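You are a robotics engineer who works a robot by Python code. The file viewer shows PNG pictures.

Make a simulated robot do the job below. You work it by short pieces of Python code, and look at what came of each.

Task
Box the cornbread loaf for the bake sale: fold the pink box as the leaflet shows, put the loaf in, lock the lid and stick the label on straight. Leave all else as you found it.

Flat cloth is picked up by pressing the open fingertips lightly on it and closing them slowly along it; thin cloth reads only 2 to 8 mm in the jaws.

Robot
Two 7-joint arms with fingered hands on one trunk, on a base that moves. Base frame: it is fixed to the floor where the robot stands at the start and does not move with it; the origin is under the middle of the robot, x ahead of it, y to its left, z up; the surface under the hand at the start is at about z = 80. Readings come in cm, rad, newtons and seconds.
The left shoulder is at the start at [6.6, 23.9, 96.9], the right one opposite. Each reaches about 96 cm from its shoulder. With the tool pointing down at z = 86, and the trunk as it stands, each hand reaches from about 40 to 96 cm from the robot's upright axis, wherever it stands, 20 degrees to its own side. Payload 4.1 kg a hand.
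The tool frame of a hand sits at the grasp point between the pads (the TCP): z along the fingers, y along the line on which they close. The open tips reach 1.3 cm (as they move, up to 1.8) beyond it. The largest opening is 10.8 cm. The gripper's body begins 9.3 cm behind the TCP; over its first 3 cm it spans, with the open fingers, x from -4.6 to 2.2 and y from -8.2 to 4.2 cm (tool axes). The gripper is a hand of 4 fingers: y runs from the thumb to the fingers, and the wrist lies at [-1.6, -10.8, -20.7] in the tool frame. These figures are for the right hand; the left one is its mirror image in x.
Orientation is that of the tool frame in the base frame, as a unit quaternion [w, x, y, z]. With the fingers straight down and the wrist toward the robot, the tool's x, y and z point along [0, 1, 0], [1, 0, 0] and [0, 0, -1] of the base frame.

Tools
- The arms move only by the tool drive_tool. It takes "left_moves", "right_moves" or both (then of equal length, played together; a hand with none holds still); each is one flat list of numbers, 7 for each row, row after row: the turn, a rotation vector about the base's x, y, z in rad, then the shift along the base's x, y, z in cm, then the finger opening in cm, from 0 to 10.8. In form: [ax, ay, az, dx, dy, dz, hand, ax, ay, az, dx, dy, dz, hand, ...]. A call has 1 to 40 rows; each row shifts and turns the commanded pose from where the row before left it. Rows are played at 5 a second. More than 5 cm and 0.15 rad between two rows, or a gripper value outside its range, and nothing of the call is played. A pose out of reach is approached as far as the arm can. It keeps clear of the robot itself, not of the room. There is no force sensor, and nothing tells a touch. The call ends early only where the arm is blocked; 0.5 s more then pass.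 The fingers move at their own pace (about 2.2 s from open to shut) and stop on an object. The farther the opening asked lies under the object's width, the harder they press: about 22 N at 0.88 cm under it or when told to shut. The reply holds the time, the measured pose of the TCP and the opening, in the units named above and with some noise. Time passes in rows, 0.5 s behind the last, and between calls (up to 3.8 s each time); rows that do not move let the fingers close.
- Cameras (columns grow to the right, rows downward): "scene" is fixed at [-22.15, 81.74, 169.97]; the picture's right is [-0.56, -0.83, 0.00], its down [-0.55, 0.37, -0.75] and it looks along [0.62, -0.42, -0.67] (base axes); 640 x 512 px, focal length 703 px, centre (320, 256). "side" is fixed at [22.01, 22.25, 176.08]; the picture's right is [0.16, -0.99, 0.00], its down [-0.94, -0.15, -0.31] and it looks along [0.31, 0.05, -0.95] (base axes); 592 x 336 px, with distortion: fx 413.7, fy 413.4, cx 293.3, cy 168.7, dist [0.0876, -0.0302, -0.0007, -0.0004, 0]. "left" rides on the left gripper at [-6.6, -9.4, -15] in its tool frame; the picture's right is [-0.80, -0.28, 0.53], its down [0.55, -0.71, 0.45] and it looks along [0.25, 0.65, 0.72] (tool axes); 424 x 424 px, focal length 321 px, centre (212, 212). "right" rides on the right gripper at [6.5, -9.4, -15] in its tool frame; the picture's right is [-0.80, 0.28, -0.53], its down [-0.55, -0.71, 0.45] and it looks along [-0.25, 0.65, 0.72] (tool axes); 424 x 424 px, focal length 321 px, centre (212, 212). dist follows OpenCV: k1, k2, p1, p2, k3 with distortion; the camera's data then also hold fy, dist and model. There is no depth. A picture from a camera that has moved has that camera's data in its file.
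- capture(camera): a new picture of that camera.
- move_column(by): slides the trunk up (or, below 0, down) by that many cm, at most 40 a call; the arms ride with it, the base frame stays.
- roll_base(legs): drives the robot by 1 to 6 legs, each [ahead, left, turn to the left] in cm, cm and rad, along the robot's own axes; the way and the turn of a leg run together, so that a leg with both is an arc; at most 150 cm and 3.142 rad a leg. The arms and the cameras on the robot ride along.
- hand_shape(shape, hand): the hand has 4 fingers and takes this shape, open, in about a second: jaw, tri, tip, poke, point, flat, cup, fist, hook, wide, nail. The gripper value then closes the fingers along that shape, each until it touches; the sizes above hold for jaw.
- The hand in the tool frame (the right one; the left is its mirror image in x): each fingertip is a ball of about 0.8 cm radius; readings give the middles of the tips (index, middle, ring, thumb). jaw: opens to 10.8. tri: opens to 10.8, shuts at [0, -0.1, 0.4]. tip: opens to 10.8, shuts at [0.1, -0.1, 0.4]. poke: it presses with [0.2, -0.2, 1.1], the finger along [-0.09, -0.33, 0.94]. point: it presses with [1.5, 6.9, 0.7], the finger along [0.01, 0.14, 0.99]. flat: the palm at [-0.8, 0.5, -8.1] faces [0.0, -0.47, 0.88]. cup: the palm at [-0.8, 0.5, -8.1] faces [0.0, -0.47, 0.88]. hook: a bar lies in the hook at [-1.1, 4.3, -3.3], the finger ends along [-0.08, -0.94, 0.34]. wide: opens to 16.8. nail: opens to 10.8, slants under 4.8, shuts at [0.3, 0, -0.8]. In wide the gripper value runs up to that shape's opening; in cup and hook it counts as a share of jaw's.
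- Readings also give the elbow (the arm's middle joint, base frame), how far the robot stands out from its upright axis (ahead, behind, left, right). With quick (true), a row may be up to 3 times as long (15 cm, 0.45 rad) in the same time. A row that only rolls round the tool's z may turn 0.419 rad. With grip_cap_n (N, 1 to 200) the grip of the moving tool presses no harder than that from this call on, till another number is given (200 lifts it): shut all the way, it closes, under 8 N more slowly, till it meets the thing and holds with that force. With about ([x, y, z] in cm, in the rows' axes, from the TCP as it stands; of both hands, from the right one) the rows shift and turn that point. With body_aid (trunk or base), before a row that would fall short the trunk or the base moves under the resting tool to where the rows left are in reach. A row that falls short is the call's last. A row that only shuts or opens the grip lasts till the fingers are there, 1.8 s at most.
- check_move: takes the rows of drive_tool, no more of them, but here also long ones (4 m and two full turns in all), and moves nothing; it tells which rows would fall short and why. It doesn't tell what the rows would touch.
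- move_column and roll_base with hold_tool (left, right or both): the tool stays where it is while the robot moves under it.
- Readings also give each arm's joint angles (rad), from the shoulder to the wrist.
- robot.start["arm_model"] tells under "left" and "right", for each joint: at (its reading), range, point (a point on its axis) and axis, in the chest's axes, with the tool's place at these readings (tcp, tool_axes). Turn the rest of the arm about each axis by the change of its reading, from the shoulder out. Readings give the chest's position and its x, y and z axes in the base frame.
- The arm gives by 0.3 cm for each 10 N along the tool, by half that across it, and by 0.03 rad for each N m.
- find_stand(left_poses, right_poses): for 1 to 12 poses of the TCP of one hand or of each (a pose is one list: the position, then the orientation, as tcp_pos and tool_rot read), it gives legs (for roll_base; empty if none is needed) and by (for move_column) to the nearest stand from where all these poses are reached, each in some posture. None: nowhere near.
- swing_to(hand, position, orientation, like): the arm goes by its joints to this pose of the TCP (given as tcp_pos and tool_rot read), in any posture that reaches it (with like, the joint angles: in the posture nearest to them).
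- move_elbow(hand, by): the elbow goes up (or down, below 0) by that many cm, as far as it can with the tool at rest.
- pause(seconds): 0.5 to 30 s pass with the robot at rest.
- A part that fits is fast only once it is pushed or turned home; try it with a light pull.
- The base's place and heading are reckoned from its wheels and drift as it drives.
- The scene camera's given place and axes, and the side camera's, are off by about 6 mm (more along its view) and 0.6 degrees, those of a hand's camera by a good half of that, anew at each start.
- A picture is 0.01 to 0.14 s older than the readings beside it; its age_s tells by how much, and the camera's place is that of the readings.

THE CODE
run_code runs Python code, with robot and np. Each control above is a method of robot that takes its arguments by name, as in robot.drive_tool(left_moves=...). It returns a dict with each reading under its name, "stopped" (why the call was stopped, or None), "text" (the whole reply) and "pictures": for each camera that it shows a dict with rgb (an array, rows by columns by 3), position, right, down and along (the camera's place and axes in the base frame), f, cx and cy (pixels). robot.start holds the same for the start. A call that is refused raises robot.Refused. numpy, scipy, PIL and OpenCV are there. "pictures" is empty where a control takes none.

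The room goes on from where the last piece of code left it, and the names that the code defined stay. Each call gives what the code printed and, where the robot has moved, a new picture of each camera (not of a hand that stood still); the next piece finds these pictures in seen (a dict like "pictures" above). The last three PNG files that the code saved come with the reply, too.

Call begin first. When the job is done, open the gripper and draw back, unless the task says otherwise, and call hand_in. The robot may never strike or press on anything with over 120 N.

Request:
begin()

```text
The code runs in /workdir/runs/start0.
t: 0.0
left_tcp_pos: [38.13, 55.75, 102.72]
left_tool_rot: [0.0, 0.707, 0.707, -0.002]
left_opening: 10.78
left_shape: jaw
left_fingertips: [[-0.86, 6.14, 0.46], [1.03, 6.19, 0.42], [2.76, 6.27, 0.02], [0.7, -6.09, 0.21]]
left_joint angles: [-0.204, 1.504, 1.121, 2.1, 1.71, -1.813, 0.45]
left_elbow: [5.78, 62.55, 97.36]
right_tcp_pos: [58.95, 11.25, 103.87]
right_tool_rot: [0.0, 0.707, 0.707, -0.001]
right_opening: 10.79
right_shape: jaw
right_fingertips: [[0.91, 6.11, 0.43], [-0.99, 6.17, 0.41], [-2.76, 6.21, -0.02], [-0.75, -6.08, 0.21]]
right_joint angles: [2.047, 0.522, -1.21, 1.316, -1.719, 1.618, -1.913]
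right_elbow: [42.18, -22.84, 119.1]
trunk travel left (down, up): [-47.5, 46.5]
robot x, y, heading: [-0.01, 0.16, 0.0]
stands out: [67.2, 28.9, 69.4, 31.0]
chest position: [0.26, 0.24, 96.75]
chest axes: [[1.0, 0.0, -0.003], [0.0, 1.0, -0.0025], [0.003, 0.0025, 1.0]]
at 0 s; pictures: scene, right, left, side
```

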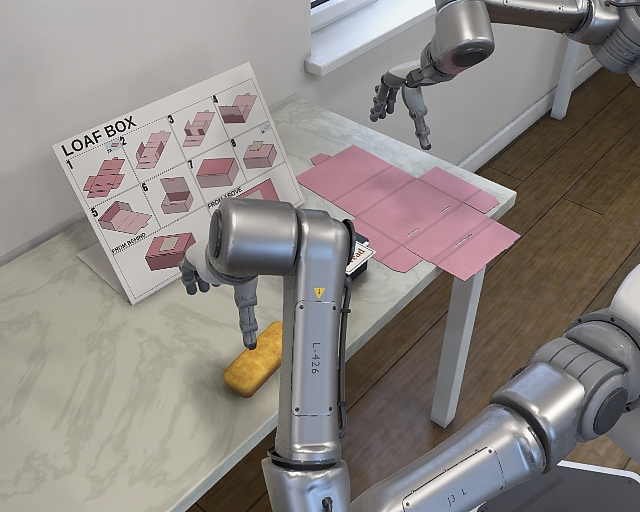

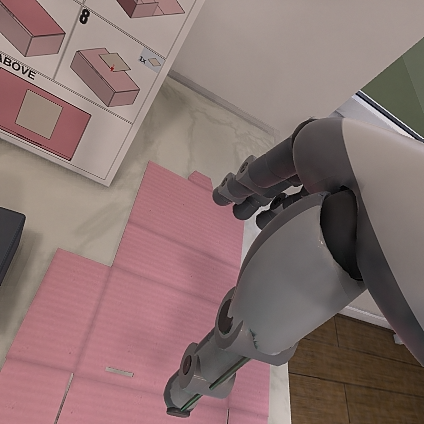

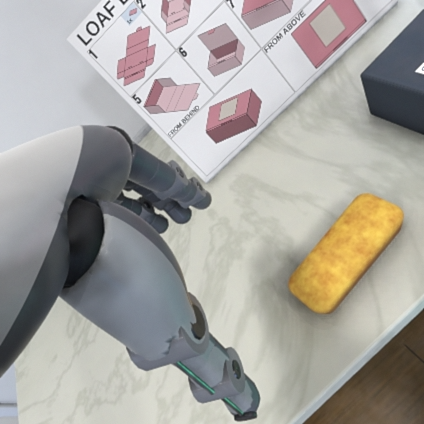

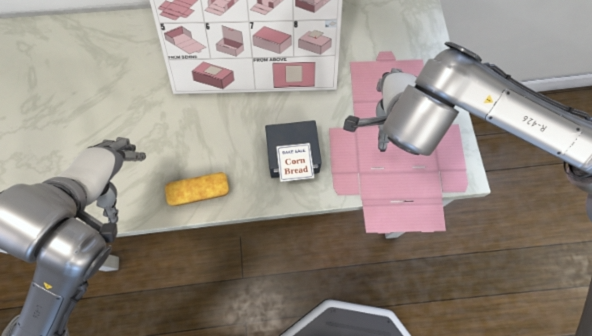

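```python
from PIL import Image
import cv2, os, json
print(robot.start.keys())
P=robot.start['pictures']
for k,v in P.items():
    print(k,{a:(b if a!='rgb' else b.shape) for a,b in v.items()})
print(robot.start['arm_model'])
def crop(im,box,s,name):
    I=Image.fromarray(im).crop(box); I=I.resize((int(I.width*s),int(I.height*s)),Image.LANCZOS); I.save(name)
crop(P['scene']['rgb'],(40,50,320,310),4,'a.png')
crop(P['scene']['rgb'],(280,120,540,300),4,'b.png')
crop(P['side']['rgb'],(140,0,500,250),3,'c.png')
print(os.getcwd())
```

```text
dict_keys(['stopped', 'text', 't', 'left_tcp_pos', 'left_tool_rot', 'left_opening', 'left_shape', 'left_fingertips', 'left_joint angles', 'left_elbow', 'right_tcp_pos', 'right_tool_rot', 'right_opening', 'right_shape', 'right_fingertips', 'right_joint angles', 'right_elbow', 'trunk travel left (down, up)', 'robot x, y, heading', 'stands out', 'chest position', 'chest axes', 'pictures', 'arm_model'])
scene {'position': array([-22.15,  81.74, 169.97]), 'right': array([-0.5572, -0.8304,  0.    ]), 'down': array([-0.5531,  0.3711, -0.7458]), 'along': array([ 0.6193, -0.4156, -0.6661]), 'f': 703.4, 'cx': 320.0, 'cy': 256.0, 'age_s': 0.083, 'rgb': (512, 640, 3)}
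right {'position': array([ 49.76,  17.73, 118.69]), 'right': array([ 0.284 , -0.7971,  0.5329]), 'down': array([-0.7055, -0.5501, -0.4467]), 'along': array([ 0.6492, -0.2491, -0.7187]), 'f': 320.6, 'cx': 212.0, 'cy': 212.0, 'age_s': 0.015, 'rgb': (424, 424, 3)}
left {'position': array([ 28.79,  49.12, 117.77]), 'right': array([-0.283 , -0.7981, -0.5319]), 'down': array([-0.7056,  0.5489, -0.4481]), 'along': array([ 0.6495,  0.2486, -0.7185]), 'f': 320.6, 'cx': 212.0, 'cy': 212.0, 'age_s': 0.016, 'rgb': (424, 424, 3)}
side {'position': array([ 22.01,  22.25, 176.08]), 'right': array([ 0.16  , -0.9871,  0.    ]), 'down': array([-0.937 , -0.1519, -0.3147]), 'along': array([ 0.3107,  0.0504, -0.9492]), 'f': 413.7, 'cx': 293.3, 'cy': 168.7, 'fy': 413.4, 'dist': array([ 0.0876, -0.0302, -0.0007, -0.0004,  0.    ]), 'model': 'radial', 'age_s': 0.076, 'rgb': (336, 592, 3)}
{'left': {'at': [-0.2049, 1.50482, 1.12033, 2.09981, 1.71042, -1.81252, 0.45082], 'range': [[-1.15192, 2.96706], [-0.40143, 2.56563], [-2.56563, 2.56563], [0.03491, 2.51327], [-2.86234, 2.86234], [-2.00713, 2.00713], [-3.00197, 3.00197]], 'point': [[6.71, 16.32, 0.09], [6.27, 23.67, 0.15], [5.43, 35.11, -0.5], [5.36, 62.08, 0.51], [11.92, 60.43, 9.21], [26.54, 56.73, 27.08], [29.87, 56.74, 22.7]], 'axis': [[0.0009, -0.9546, -0.2979], [0.9797, 0.0606, -0.1913], [0.0726, -0.9958, 0.0565], [0.8005, 0.0244, -0.5988], [-0.5502, 0.4259, -0.7182], [-0.3466, -0.899, -0.2676], [-0.6058, -0.0032, 0.7956]], 'slides': [False, False, False, False, False, False, False], 'tcp': [37.46, 55.19, 6.43], 'tool_axes': [[0.0, 1.0, 0.004], [1.0, 0.0, 0.005], [0.005, 0.004, -1.0]]}, 'right': {'at': [2.04657, 0.52255, -1.20969, 1.31598, -1.71863, 1.61722, -1.9134], 'range': [[-1.15192, 2.96706], [-0.40143, 2.56563], [-2.56563, 2.56563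], [0.03491, 2.51327], [-2.86234, 2.86234], [-2.00713, 2.00713], [-3.00197, 3.00197]], 'point': [[6.71, -16.81, 0.01], [8.63, -23.24, 3.03], [18.58, -24.16, 8.71], [41.84, -23.17, 22.35], [46.99, -14.28, 26.33], [47.46, 9.03, 28.1], [50.8, 9.04, 23.72]], 'axis': [[-0.0009, -0.9561, 0.2931], [0.4606, -0.2606, -0.8485], [0.8655, -0.0801, 0.4944], [-0.5004, -0.0961, 0.8604], [0.2388, 0.94, 0.2439], [-0.7494, 0.3381, -0.5692], [0.6058, 0.0032, -0.7956]], 'slides': [False, False, False, False, False, False, False], 'tcp': [58.39, 10.73, 7.46], 'tool_axes': [[-0.0001, 1.0, 0.0039], [1.0, 0.0, 0.0049], [0.0049, 0.0039, -1.0]]}}
/workdir/runs/start0
at 0 s; pictures: a.png, b.png, c.png
```

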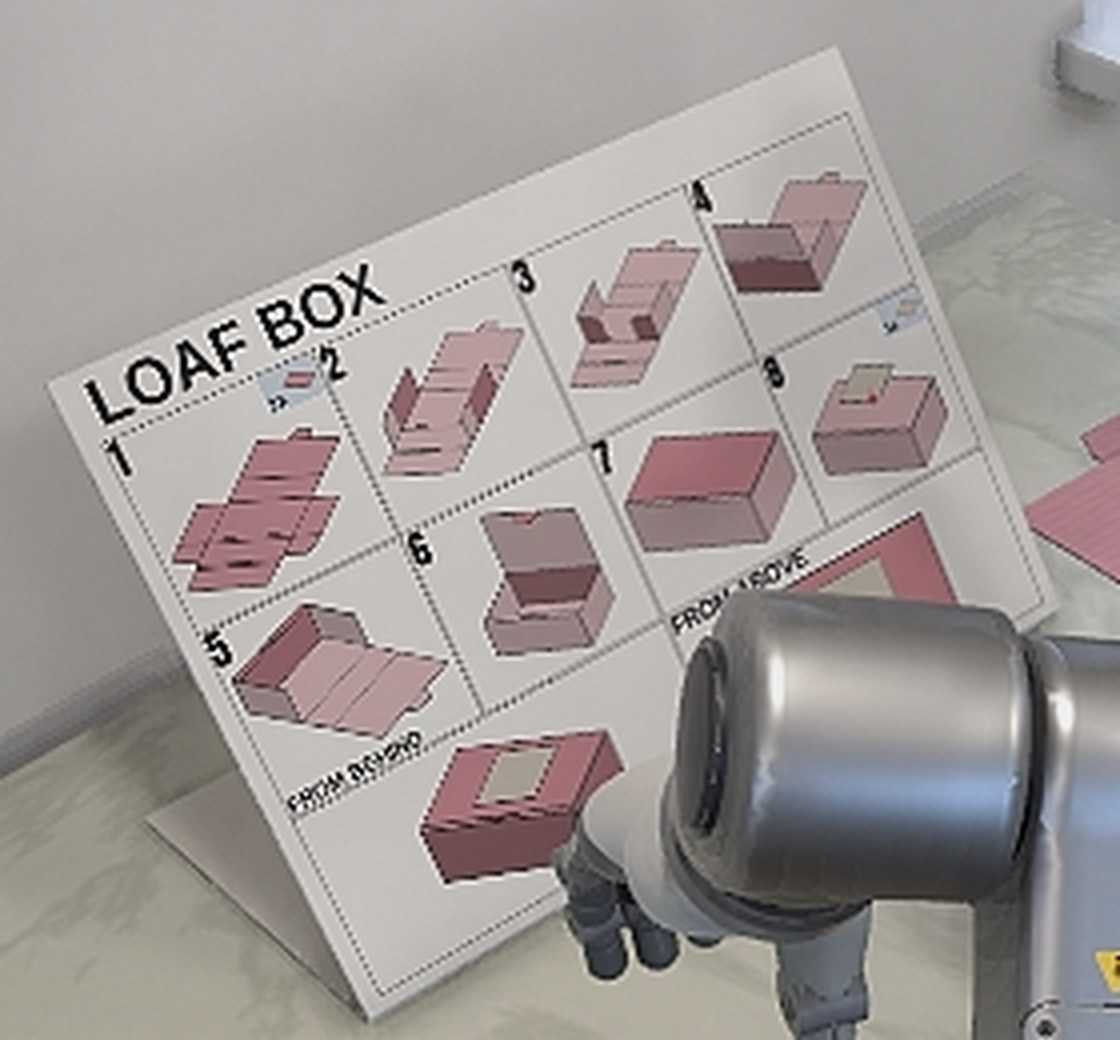

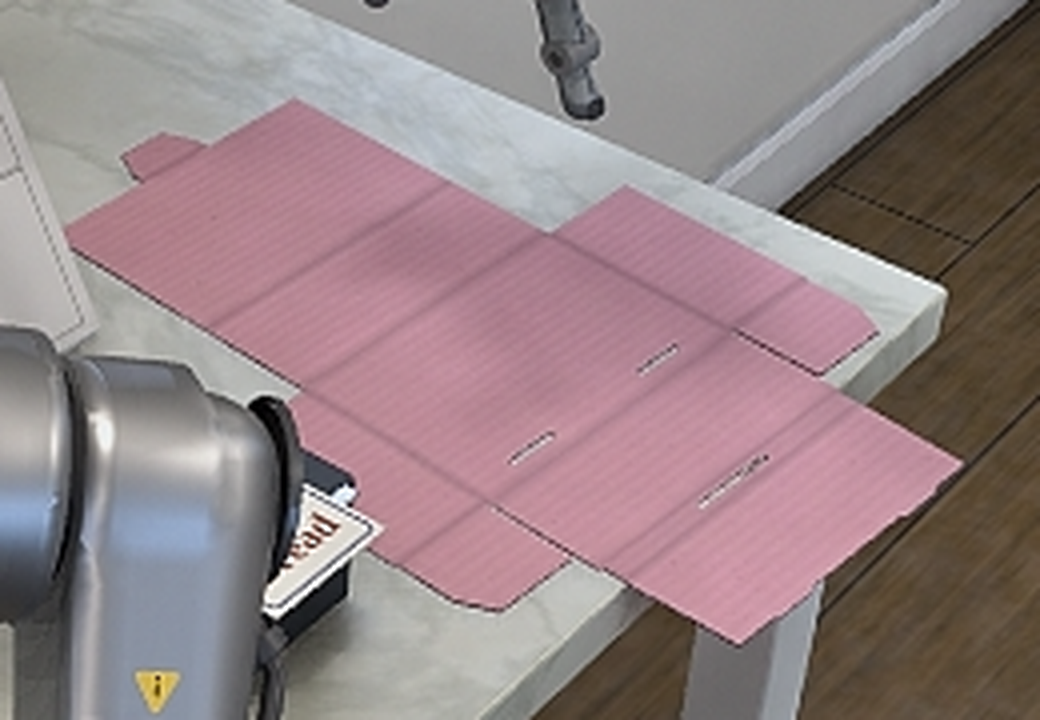

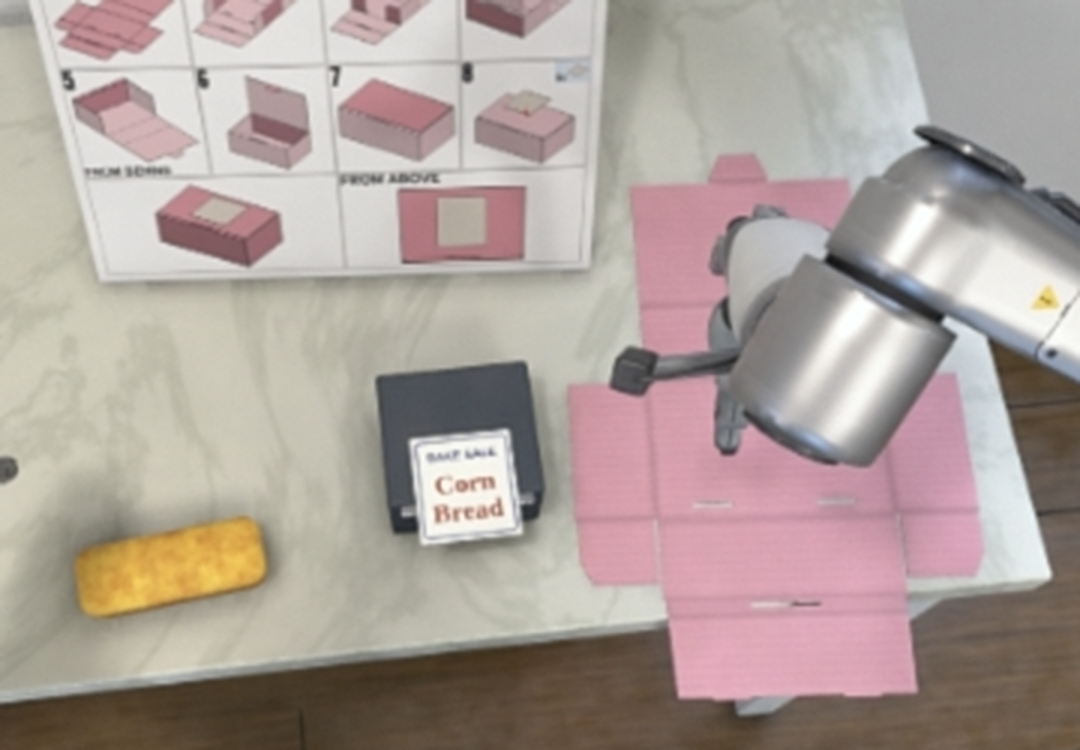

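```python
from scipy.spatial.transform import Rotation as R, Slerp
np.set_printoptions(precision=2,suppress=True,linewidth=160)
def ray(c,u,v):
    fx=c['f']; fy=c.get('fy',fx)
    if 'dist' in c:
        K=np.array([[fx,0,c['cx']],[0,fy,c['cy']],[0,0,1]])
        x,y=cv2.undistortPoints(np.array([[[u,v]]],float),K,np.array(c['dist']))[0,0]
    else: x=(u-c['cx'])/fx; y=(v-c['cy'])/fy
    d=np.array(c['along'])+x*np.array(c['right'])+y*np.array(c['down'])
    return np.array(c['position']),d/np.linalg.norm(d)
def onz(c,u,v,z=80.):
    o,d=ray(c,u,v); return o+d*(z-o[2])/d[2]
def proj(c,p):
    p=np.atleast_2d(np.array(p,float))-c['position']
    X=p@c['right'];Y=p@c['down'];Z=p@c['along']
    x=X/Z;y=Y/Z
    if 'dist' in c:
        k1,k2,p1,p2,k3=c['dist']; r2=x*x+y*y; f=1+k1*r2+k2*r2**2+k3*r2**3
        x,y=x*f+2*p1*x*y+p2*(r2+2*x*x), y*f+p1*(r2+2*y*y)+2*p2*x*y
    return np.stack([c['f']*x+c['cx'],c.get('fy',c['f'])*y+c['cy']],-1)
def tri(obs):
    A=np.zeros((3,3));b=np.zeros(3);rs=[]
    for c,u,v in obs:
        o,d=ray(c,u,v);M=np.eye(3)-np.outer(d,d);A+=M;b+=M@o;rs.append((o,M))
    p=np.linalg.solve(A,b)
    return p,[round(float(np.linalg.norm(M@(p-o))),2) for o,M in rs]
def ortho(c,x0,x1,y0,y1,z=80.,s=20,name=None,grid=5):
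    # top view: up=+x, left=+y
    H=int((x1-x0)*s);W=int((y1-y0)*s)
    xs=x1-(np.arange(H)+.5)/s; ys=y1-(np.arange(W)+.5)/s
    X,Y=np.meshgrid(xs,ys,indexing='ij')
    uv=proj(c,np.stack([X.ravel(),Y.ravel(),np.full(X.size,z)],-1)).reshape(H,W,2).astype(np.float32)
    im=cv2.remap(c['rgb'],uv[...,0]-.5,uv[...,1]-.5,cv2.INTER_CUBIC)
    im=np.ascontiguousarray(im)
    if grid:
        for x in np.arange(np.ceil(x0/grid)*grid,x1,grid):
            r=int((x1-x)*s); cv2.putText(im,'%g'%x,(2,r-2),0,0.45,(0,0,255),1)
            for y in np.arange(np.ceil(y0/grid)*grid,y1,grid):
                q=int((y1-y)*s); cv2.drawMarker(im,(q,r),(0,0,255),cv2.MARKER_CROSS,7,1)
        for y in np.arange(np.ceil(y0/grid)*grid,y1,grid):
            q=int((y1-y)*s); cv2.putText(im,'%g'%y,(q+2,H-4),0,0.45,(0,0,255),1)
    if name: Image.fromarray(im).save(name)
    return im
ortho(P['side'],30,90,-15,70,80,14,'a.png'); ortho(P['scene'],30,90,-15,70,80,14,'b.png'); ortho(P['right'],30,90,-15,45,80,14,'c.png');
```

```text
at 0 s; pictures: a.png, b.png, c.png
```

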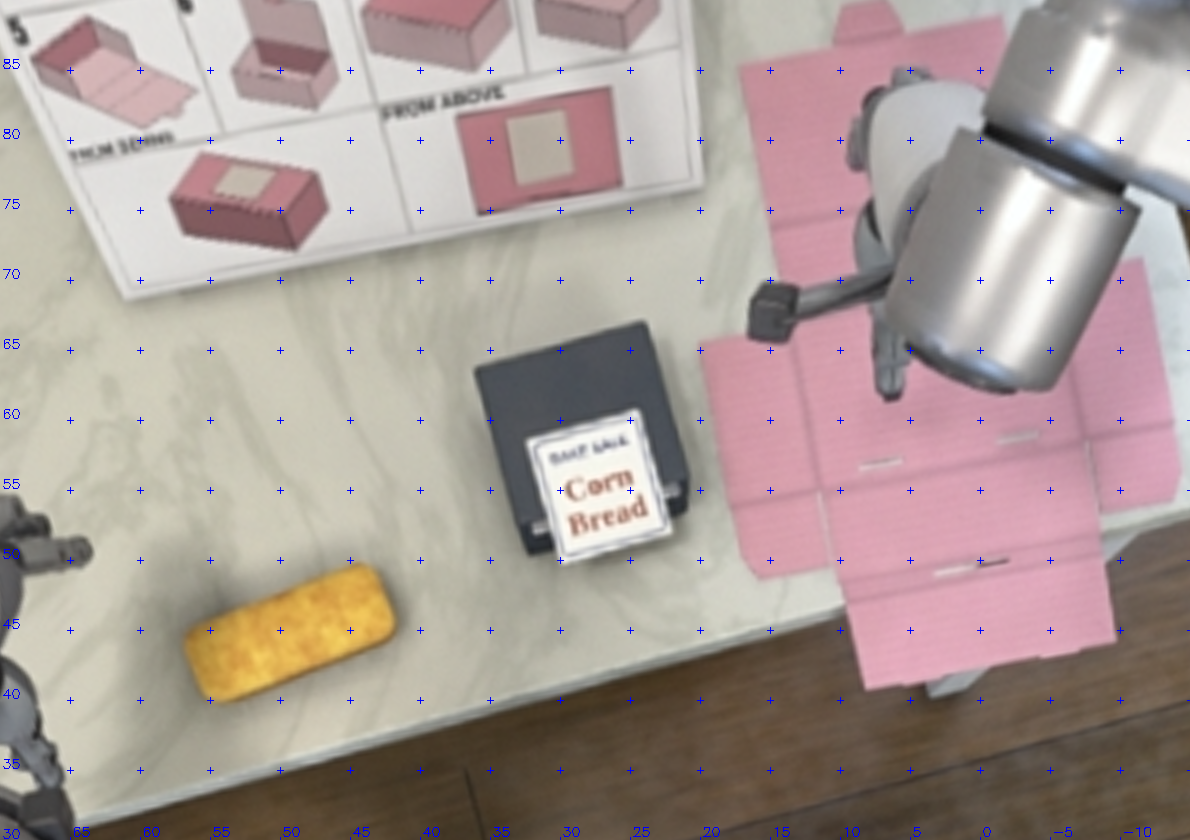

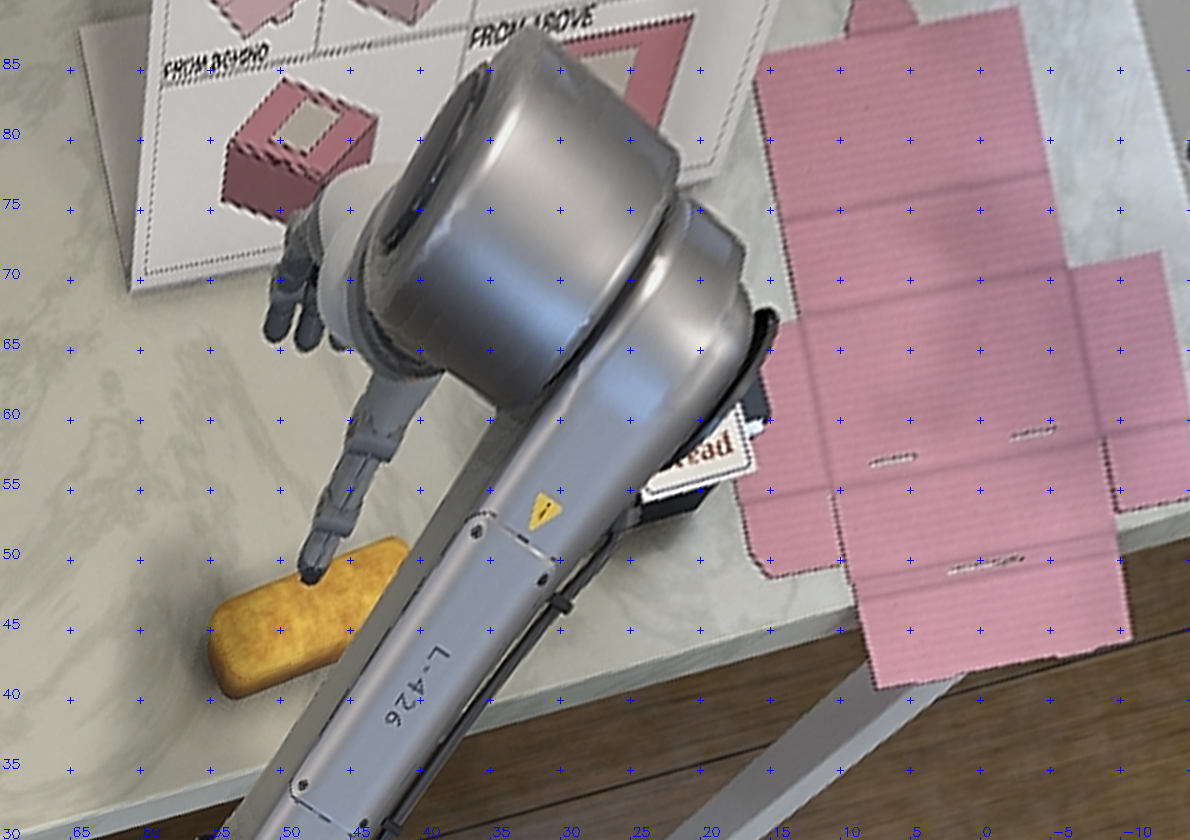

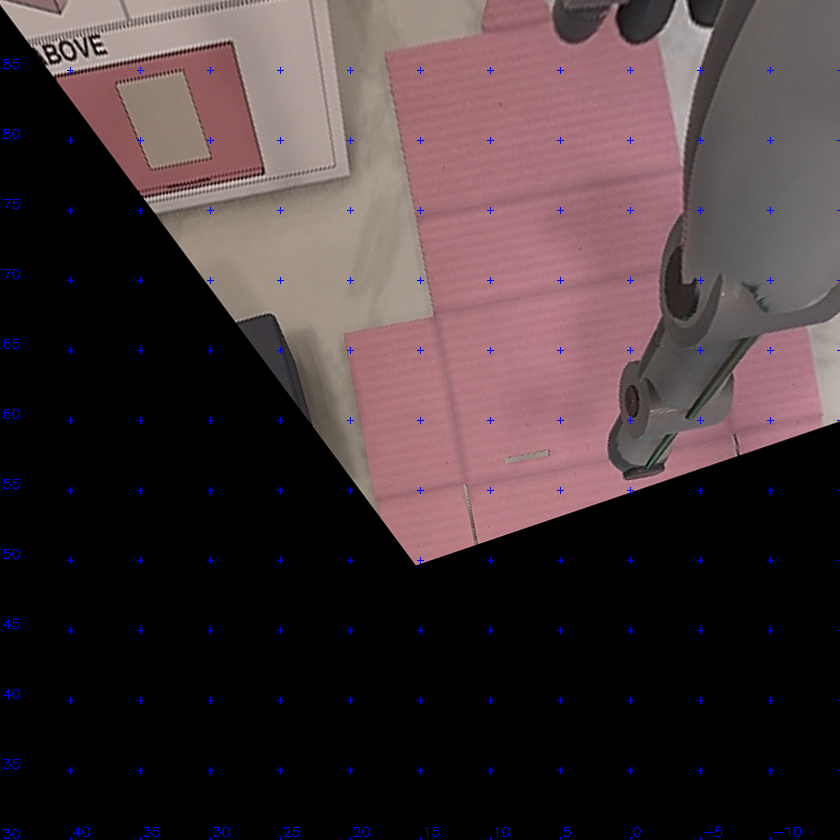

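```python
def q2R(q): return R.from_quat([q[1],q[2],q[3],q[0]])
def R2q(r): q=r.as_quat(); return [q[3],q[0],q[1],q[2]]
DOWN=R.from_matrix(np.array([[0,1,0],[1,0,0],[0,0,-1.]]).T)
def Rz(d): return R.from_euler('z',d,degrees=True)
def Ry(d): return R.from_euler('y',d,degrees=True)
def Rx(d): return R.from_euler('x',d,degrees=True)
last=robot.start
cmd={h:[np.array(last[h+'_tcp_pos'],float),q2R(last[h+'_tool_rot']),10.8] for h in('left','right')}
def sync(h=None):
    for k in ([h] if h else ['left','right']):
        cmd[k][0]=np.array(last[k+'_tcp_pos'],float); cmd[k][1]=q2R(last[k+'_tool_rot'])
def pose(h): return np.array(last[h+'_tcp_pos'],float),q2R(last[h+'_tool_rot'])
def tips(h):
    p,r=pose(h); return p+r.apply(np.array(last[h+'_fingertips']))
def rep(hs=('left','right')):
    for h in hs:
        p,r=pose(h)
        print(h,'pos',p,'err',p-cmd[h][0],'rerr',np.degrees((r*cmd[h][1].inv()).as_rotvec()),'open',last[h+'_opening'],'j',np.array(last[h+'_joint angles']))
    if last['stopped']: print('STOPPED',last['stopped'])
def interp(h,wps,step,rstep,start=None):
    p0,r0,o0=start or cmd[h]; out=[]
    for w in wps:
        p1=p0 if w[0] is None else np.array(w[0],float); r1=r0 if len(w)<2 or w[1] is None else w[1]; o1=o0 if len(w)<3 or w[2] is None else w[2]
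        rv=(r1*r0.inv()).as_rotvec()
        n=max(1,int(np.ceil(np.linalg.norm(p1-p0)/step-1e-6)),int(np.ceil(np.linalg.norm(rv)/rstep-1e-6)))
        for i in range(1,n+1): out.append((p0+(p1-p0)*i/n,R.from_rotvec(rv*i/n)*r0,o1))
        p0,r0,o0=p1,r1,o1
    return out
def rows(h,seq,start=None):
    p0,r0,_=start or cmd[h]; L=[]
    for p,r,o in seq:
        L+=list((r*r0.inv()).as_rotvec())+list(p-p0)+[o]; p0,r0=p,r
    return [float(x) for x in L]
def play(seqs,**kw):
    global last
    n=max(len(s) for s in seqs.values())
    for h in seqs: seqs[h]=seqs[h]+[seqs[h][-1]]*(n-len(seqs[h]))
    for i in range(0,n,40):
        a={h+'_moves':rows(h,s[i:i+40]) for h,s in seqs.items()}
        last=robot.drive_tool(**a,**kw)
        for h,s in seqs.items(): cmd[h]=list(s[i:i+40][-1])
        if last['stopped']:
            print('STOP:',last['stopped']); 
            for h in seqs: sync(h)
            return False
    return True
def go(left=None,right=None,step=3.,rstep=.12,**kw):
    s={}
    if left: s['left']=interp('left',left,step,rstep)
    if right: s['right']=interp('right',right,step,rstep)
    return play(s,**kw)
def chk(left=None,right=None,step=4.9,rstep=.149):
    a={}
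    for h,w in(('left',left),('right',right)):
        if w: a[h+'_moves']=rows(h,interp(h,w,1e3,3.0))
    r=robot.check_move(**a); print(r['text']); return r
def cap(c): return robot.capture(camera=c)['pictures'][c]
def up(im,s,name,box=None):
    I=Image.fromarray(im)
    if box: I=I.crop(box)
    I.resize((int(I.width*s),int(I.height*s)),Image.LANCZOS).save(name)
go(left=[([52,46,106],Ry(-12)*DOWN)],right=[([45,-15,112],None)])
rep()
c=cap('left'); up(c['rgb'],2.5,'a.png')
```

```text
left pos [ 51.72  46.03 106.09] err [-0.28  0.03  0.09] rerr [0.   0.14 0.  ] open 10.77 j [-0.15  1.83  0.75  2.11  1.58 -1.25  0.71]
right pos [ 44.95 -15.49 112.01] err [-0.05 -0.49  0.01] rerr [0. 0. 0.] open 10.79 j [ 2.01  1.24 -0.98  1.89 -1.43  1.81 -2.  ]
at 3 s; pictures: scene, right, left, side, a.png
```

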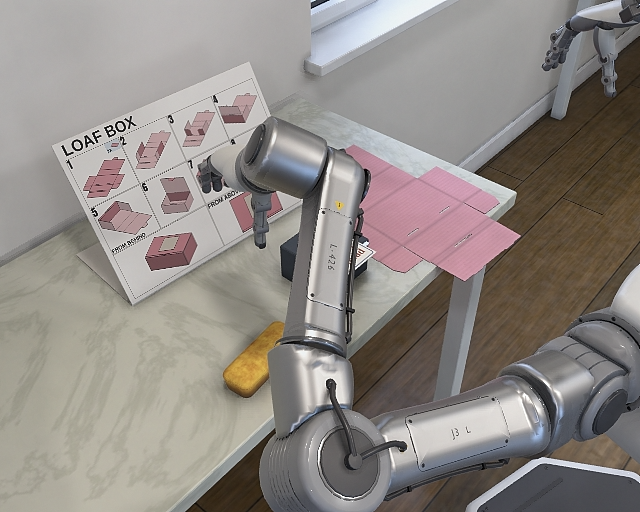

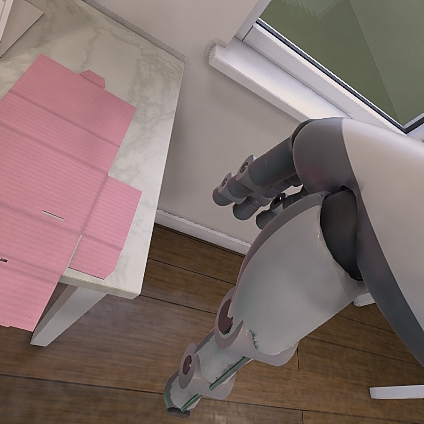

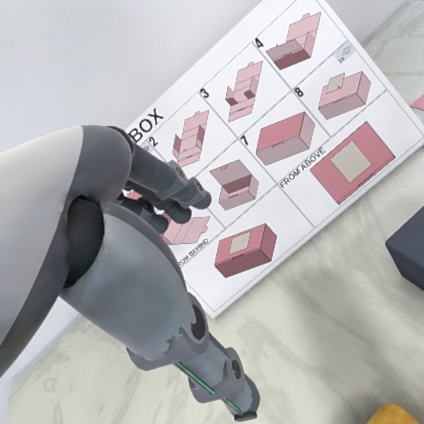

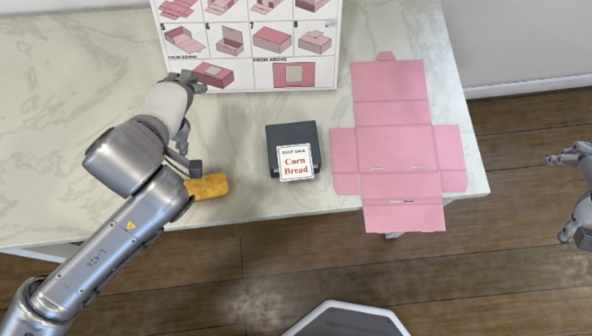

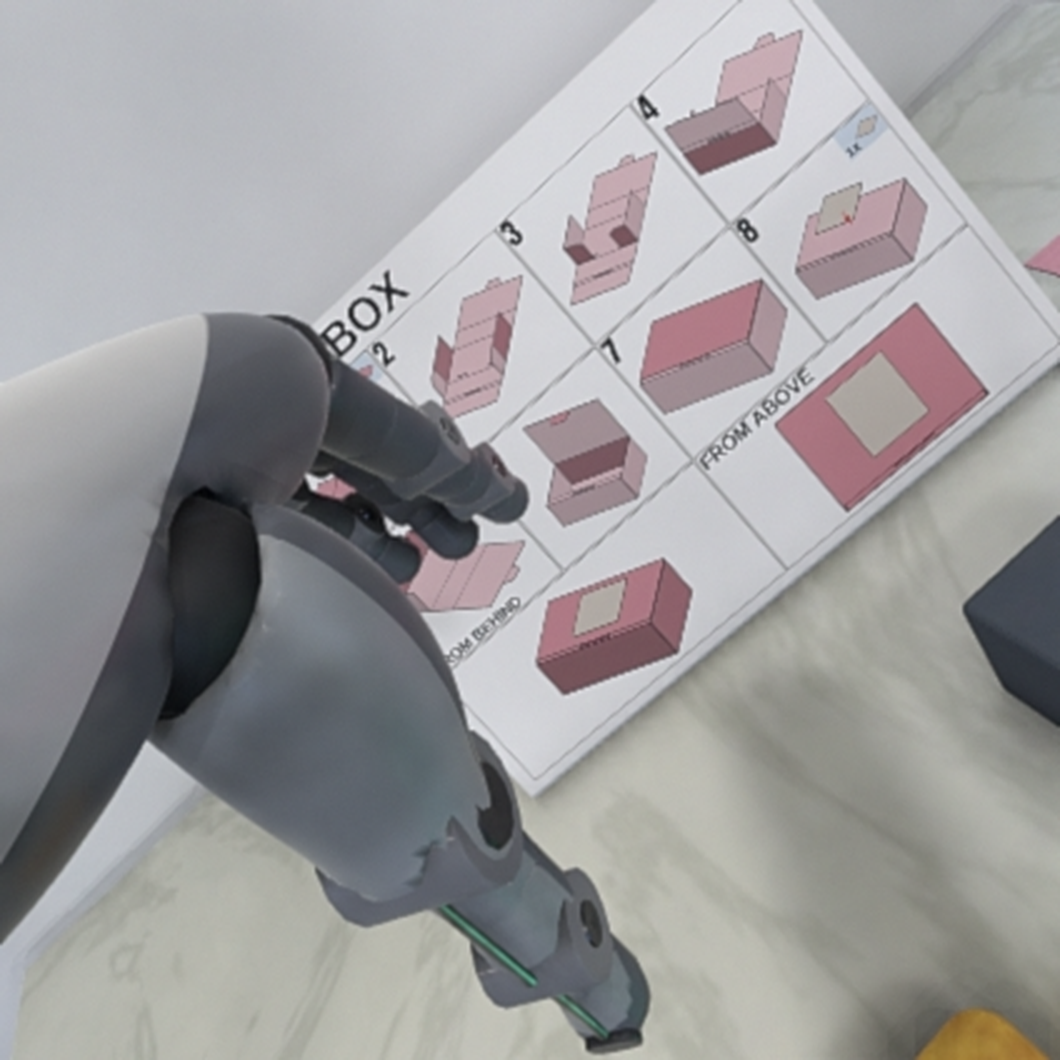

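```python
print(last['text'])
S0=seen
# leaflet corners
for nm,o in dict(bl=[(P['scene'],132,305),(P['side'],173.5,93.5),(seen['left'],214,318)],br=[(P['scene'],304,202),(P['side'],337.5,90),(P['right'],109,186)],).items(): print(nm,tri(o))
sync()
go(left=[([63,48,106],Ry(-20)*DOWN)])
rep(['left']); L1=cap('left'); up(L1['rgb'],2.5,'a.png')
go(left=[([59,64,106],Ry(-20)*DOWN)])
rep(['left']); L2=cap('left'); up(L2['rgb'],2.5,'b.png')
```

```text
t: 3.4
left_tcp_pos: [51.72, 46.03, 106.09]
left_tool_rot: [0.073, 0.703, 0.703, 0.073]
left_opening: 10.77
left_shape: jaw
left_fingertips: [[-0.86, 6.14, 0.46], [1.03, 6.19, 0.42], [2.76, 6.27, 0.02], [0.7, -6.09, 0.21]]
left_joint angles: [-0.154, 1.826, 0.75, 2.114, 1.58, -1.25, 0.707]
left_elbow: [8.78, 60.73, 108.47]
right_tcp_pos: [44.95, -15.49, 112.01]
right_tool_rot: [0.0, 0.707, 0.707, -0.001]
right_opening: 10.79
right_shape: jaw
right_fingertips: [[0.91, 6.11, 0.43], [-0.99, 6.17, 0.41], [-2.76, 6.21, -0.02], [-0.75, -6.08, 0.21]]
right_joint angles: [2.011, 1.243, -0.976, 1.887, -1.426, 1.808, -2.005]
right_elbow: [30.47, -47.69, 119.88]
left joints allow a turn about the tool's z of: [2.443, -2.443]
right joints allow a turn about the tool's z of: [2.094, -1.047]
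trunk travel left (down, up): [-47.5, 46.5]
robot x, y, heading: [-0.01, 0.16, 0.0]
stands out: [59.4, 28.9, 68.6, 54.9]
chest position: [0.27, 0.1, 96.86]
chest axes: [[1.0, -0.0001, -0.0026], [0.0001, 1.0, -0.0009], [0.0026, 0.0009, 1.0]]
bl (array([68.52, 60.82, 80.64]), [0.1, 0.14, 0.11])
br (array([76.14, 19.76, 81.4 ]), [0.13, 0.4, 0.45])
left pos [ 63.21  47.76 106.17] err [ 0.21 -0.24  0.17] rerr [ 0.36  0.13 -0.18] open 10.77 j [-0.38  2.1   0.61  1.87  1.53 -0.73  0.72]
left pos [ 59.18  63.9  106.05] err [ 0.18 -0.1   0.05] rerr [ 0.22 -0.36 -0.29] open 10.77 j [-0.28  1.9   0.6   1.57  1.79 -0.88  0.14]
at 6 s; pictures: scene, left, side, a.png, b.png
```

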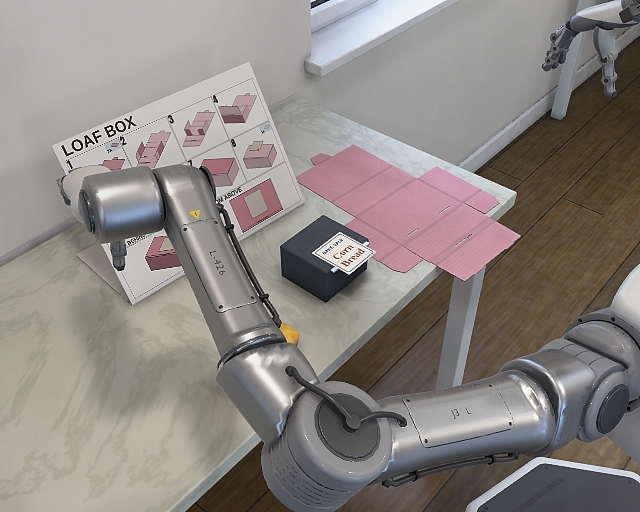

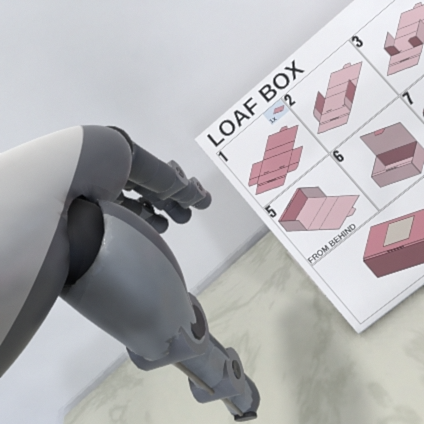

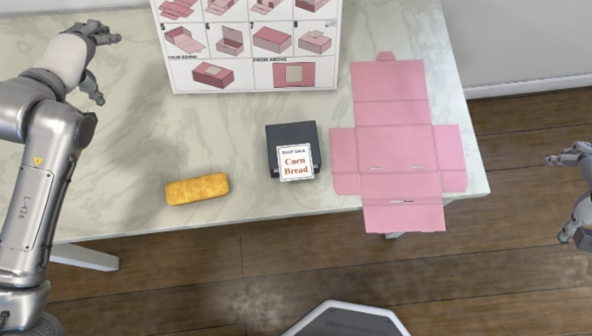

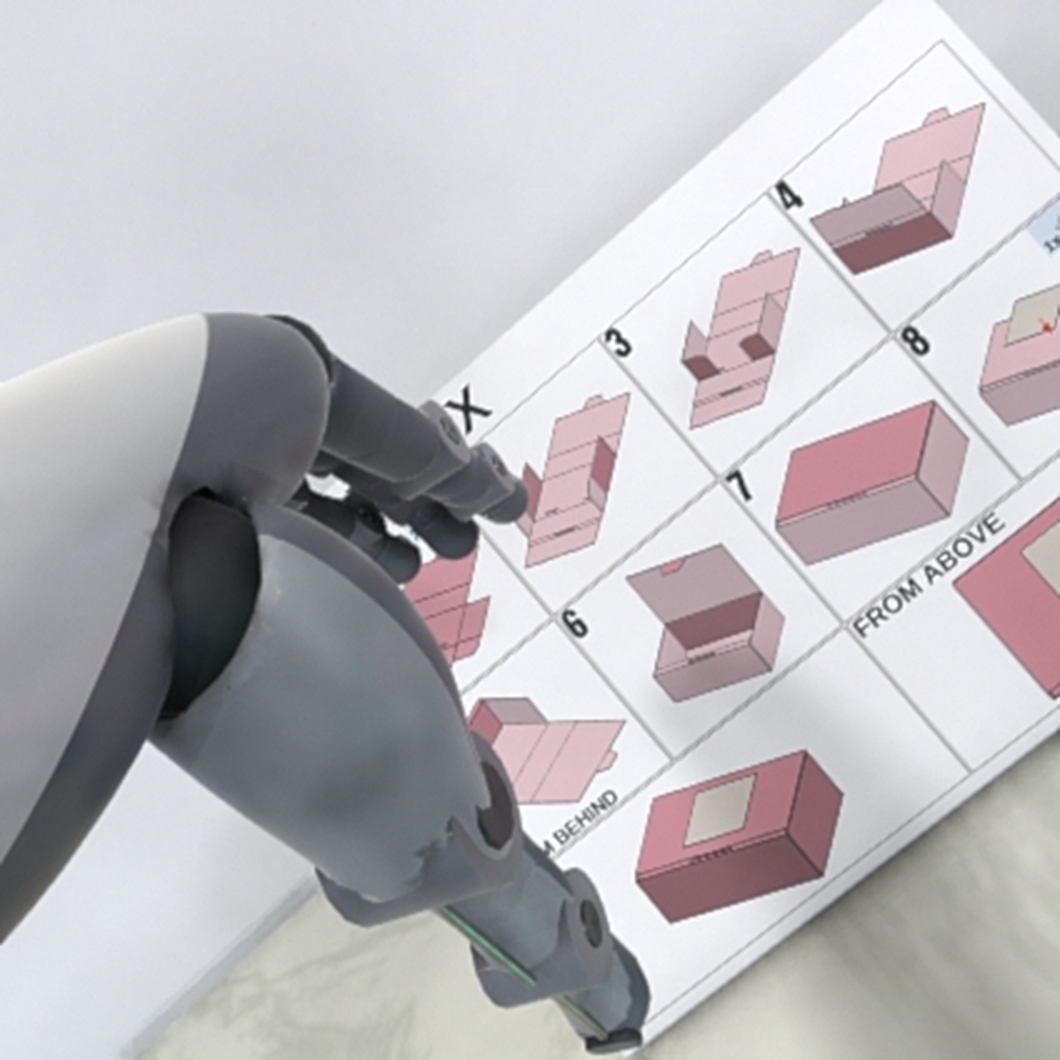

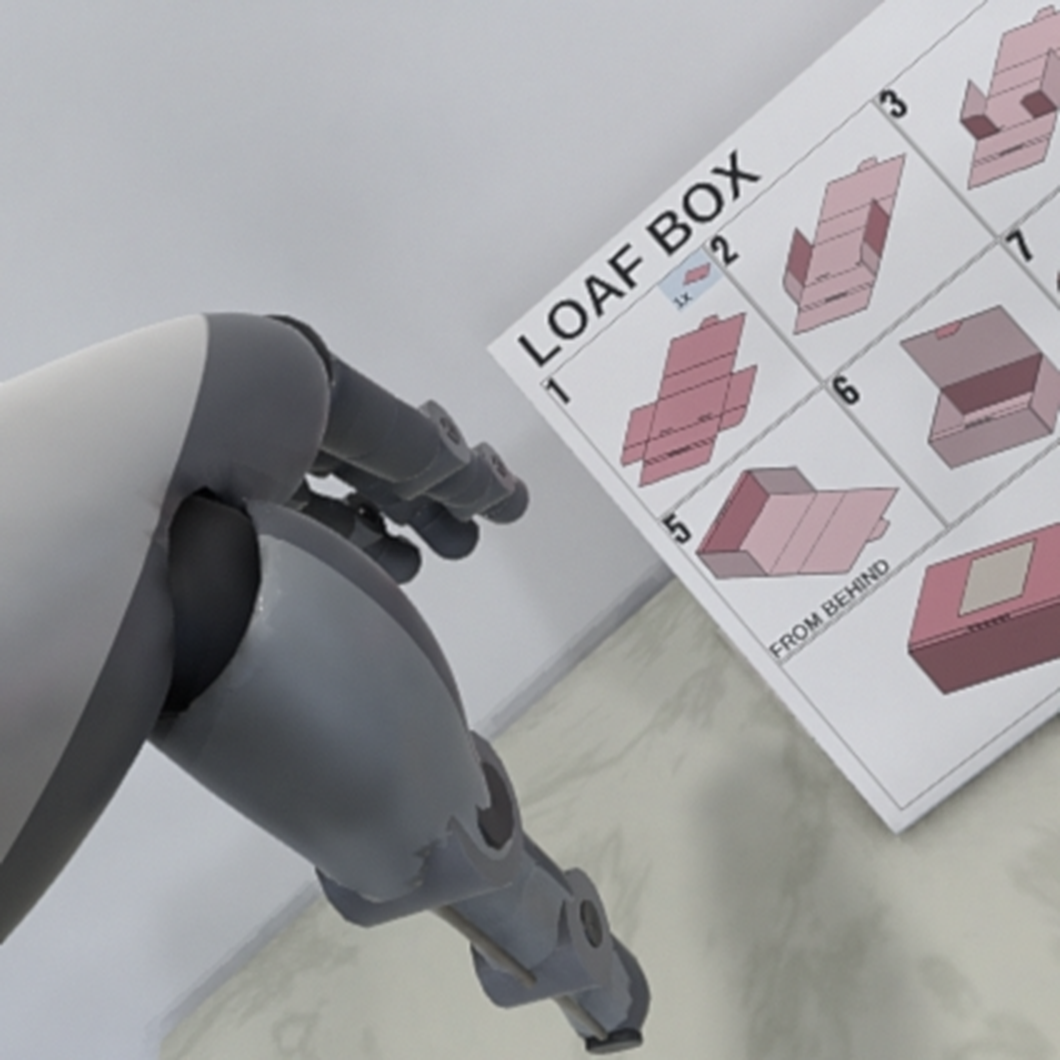

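```python
go(left=[([45,45,108],DOWN)])
V={}
go(right=[([44,-10,100],Rz(10)*Ry(15)*DOWN)]); rep(['right']); V['r1']=cap('right'); up(V['r1']['rgb'],2.5,'a.png')
go(right=[([56,-10,100],Rz(10)*Ry(15)*DOWN)]); rep(['right']); V['r2']=cap('right'); up(V['r2']['rgb'],2.5,'b.png')
go(right=[([72,-6,100],Rz(10)*Ry(10)*DOWN)]); rep(['right']); V['r3']=cap('right'); up(V['r3']['rgb'],2.5,'c.png')
```

```text
right pos [ 43.52  -9.88 100.02] err [-0.48  0.12  0.02] rerr [ 0.13  0.02 -0.28] open 10.79 j [ 1.84  1.1  -1.06  1.98 -1.36  1.67 -1.97]
right pos [ 55.85  -9.66 100.2 ] err [-0.15  0.34  0.2 ] rerr [-0.05  0.34 -0.18] open 10.79 j [ 1.78  0.99 -1.11  1.61 -1.49  1.65 -2.27]
right pos [71.88 -5.6  99.98] err [-0.12  0.4  -0.02] rerr [0.02 0.43 0.01] open 10.79 j [ 1.81  0.71 -1.18  1.02 -1.62  1.5  -2.61]
at 13 s; pictures: scene, right, left, side, a.png, b.png, c.png
```

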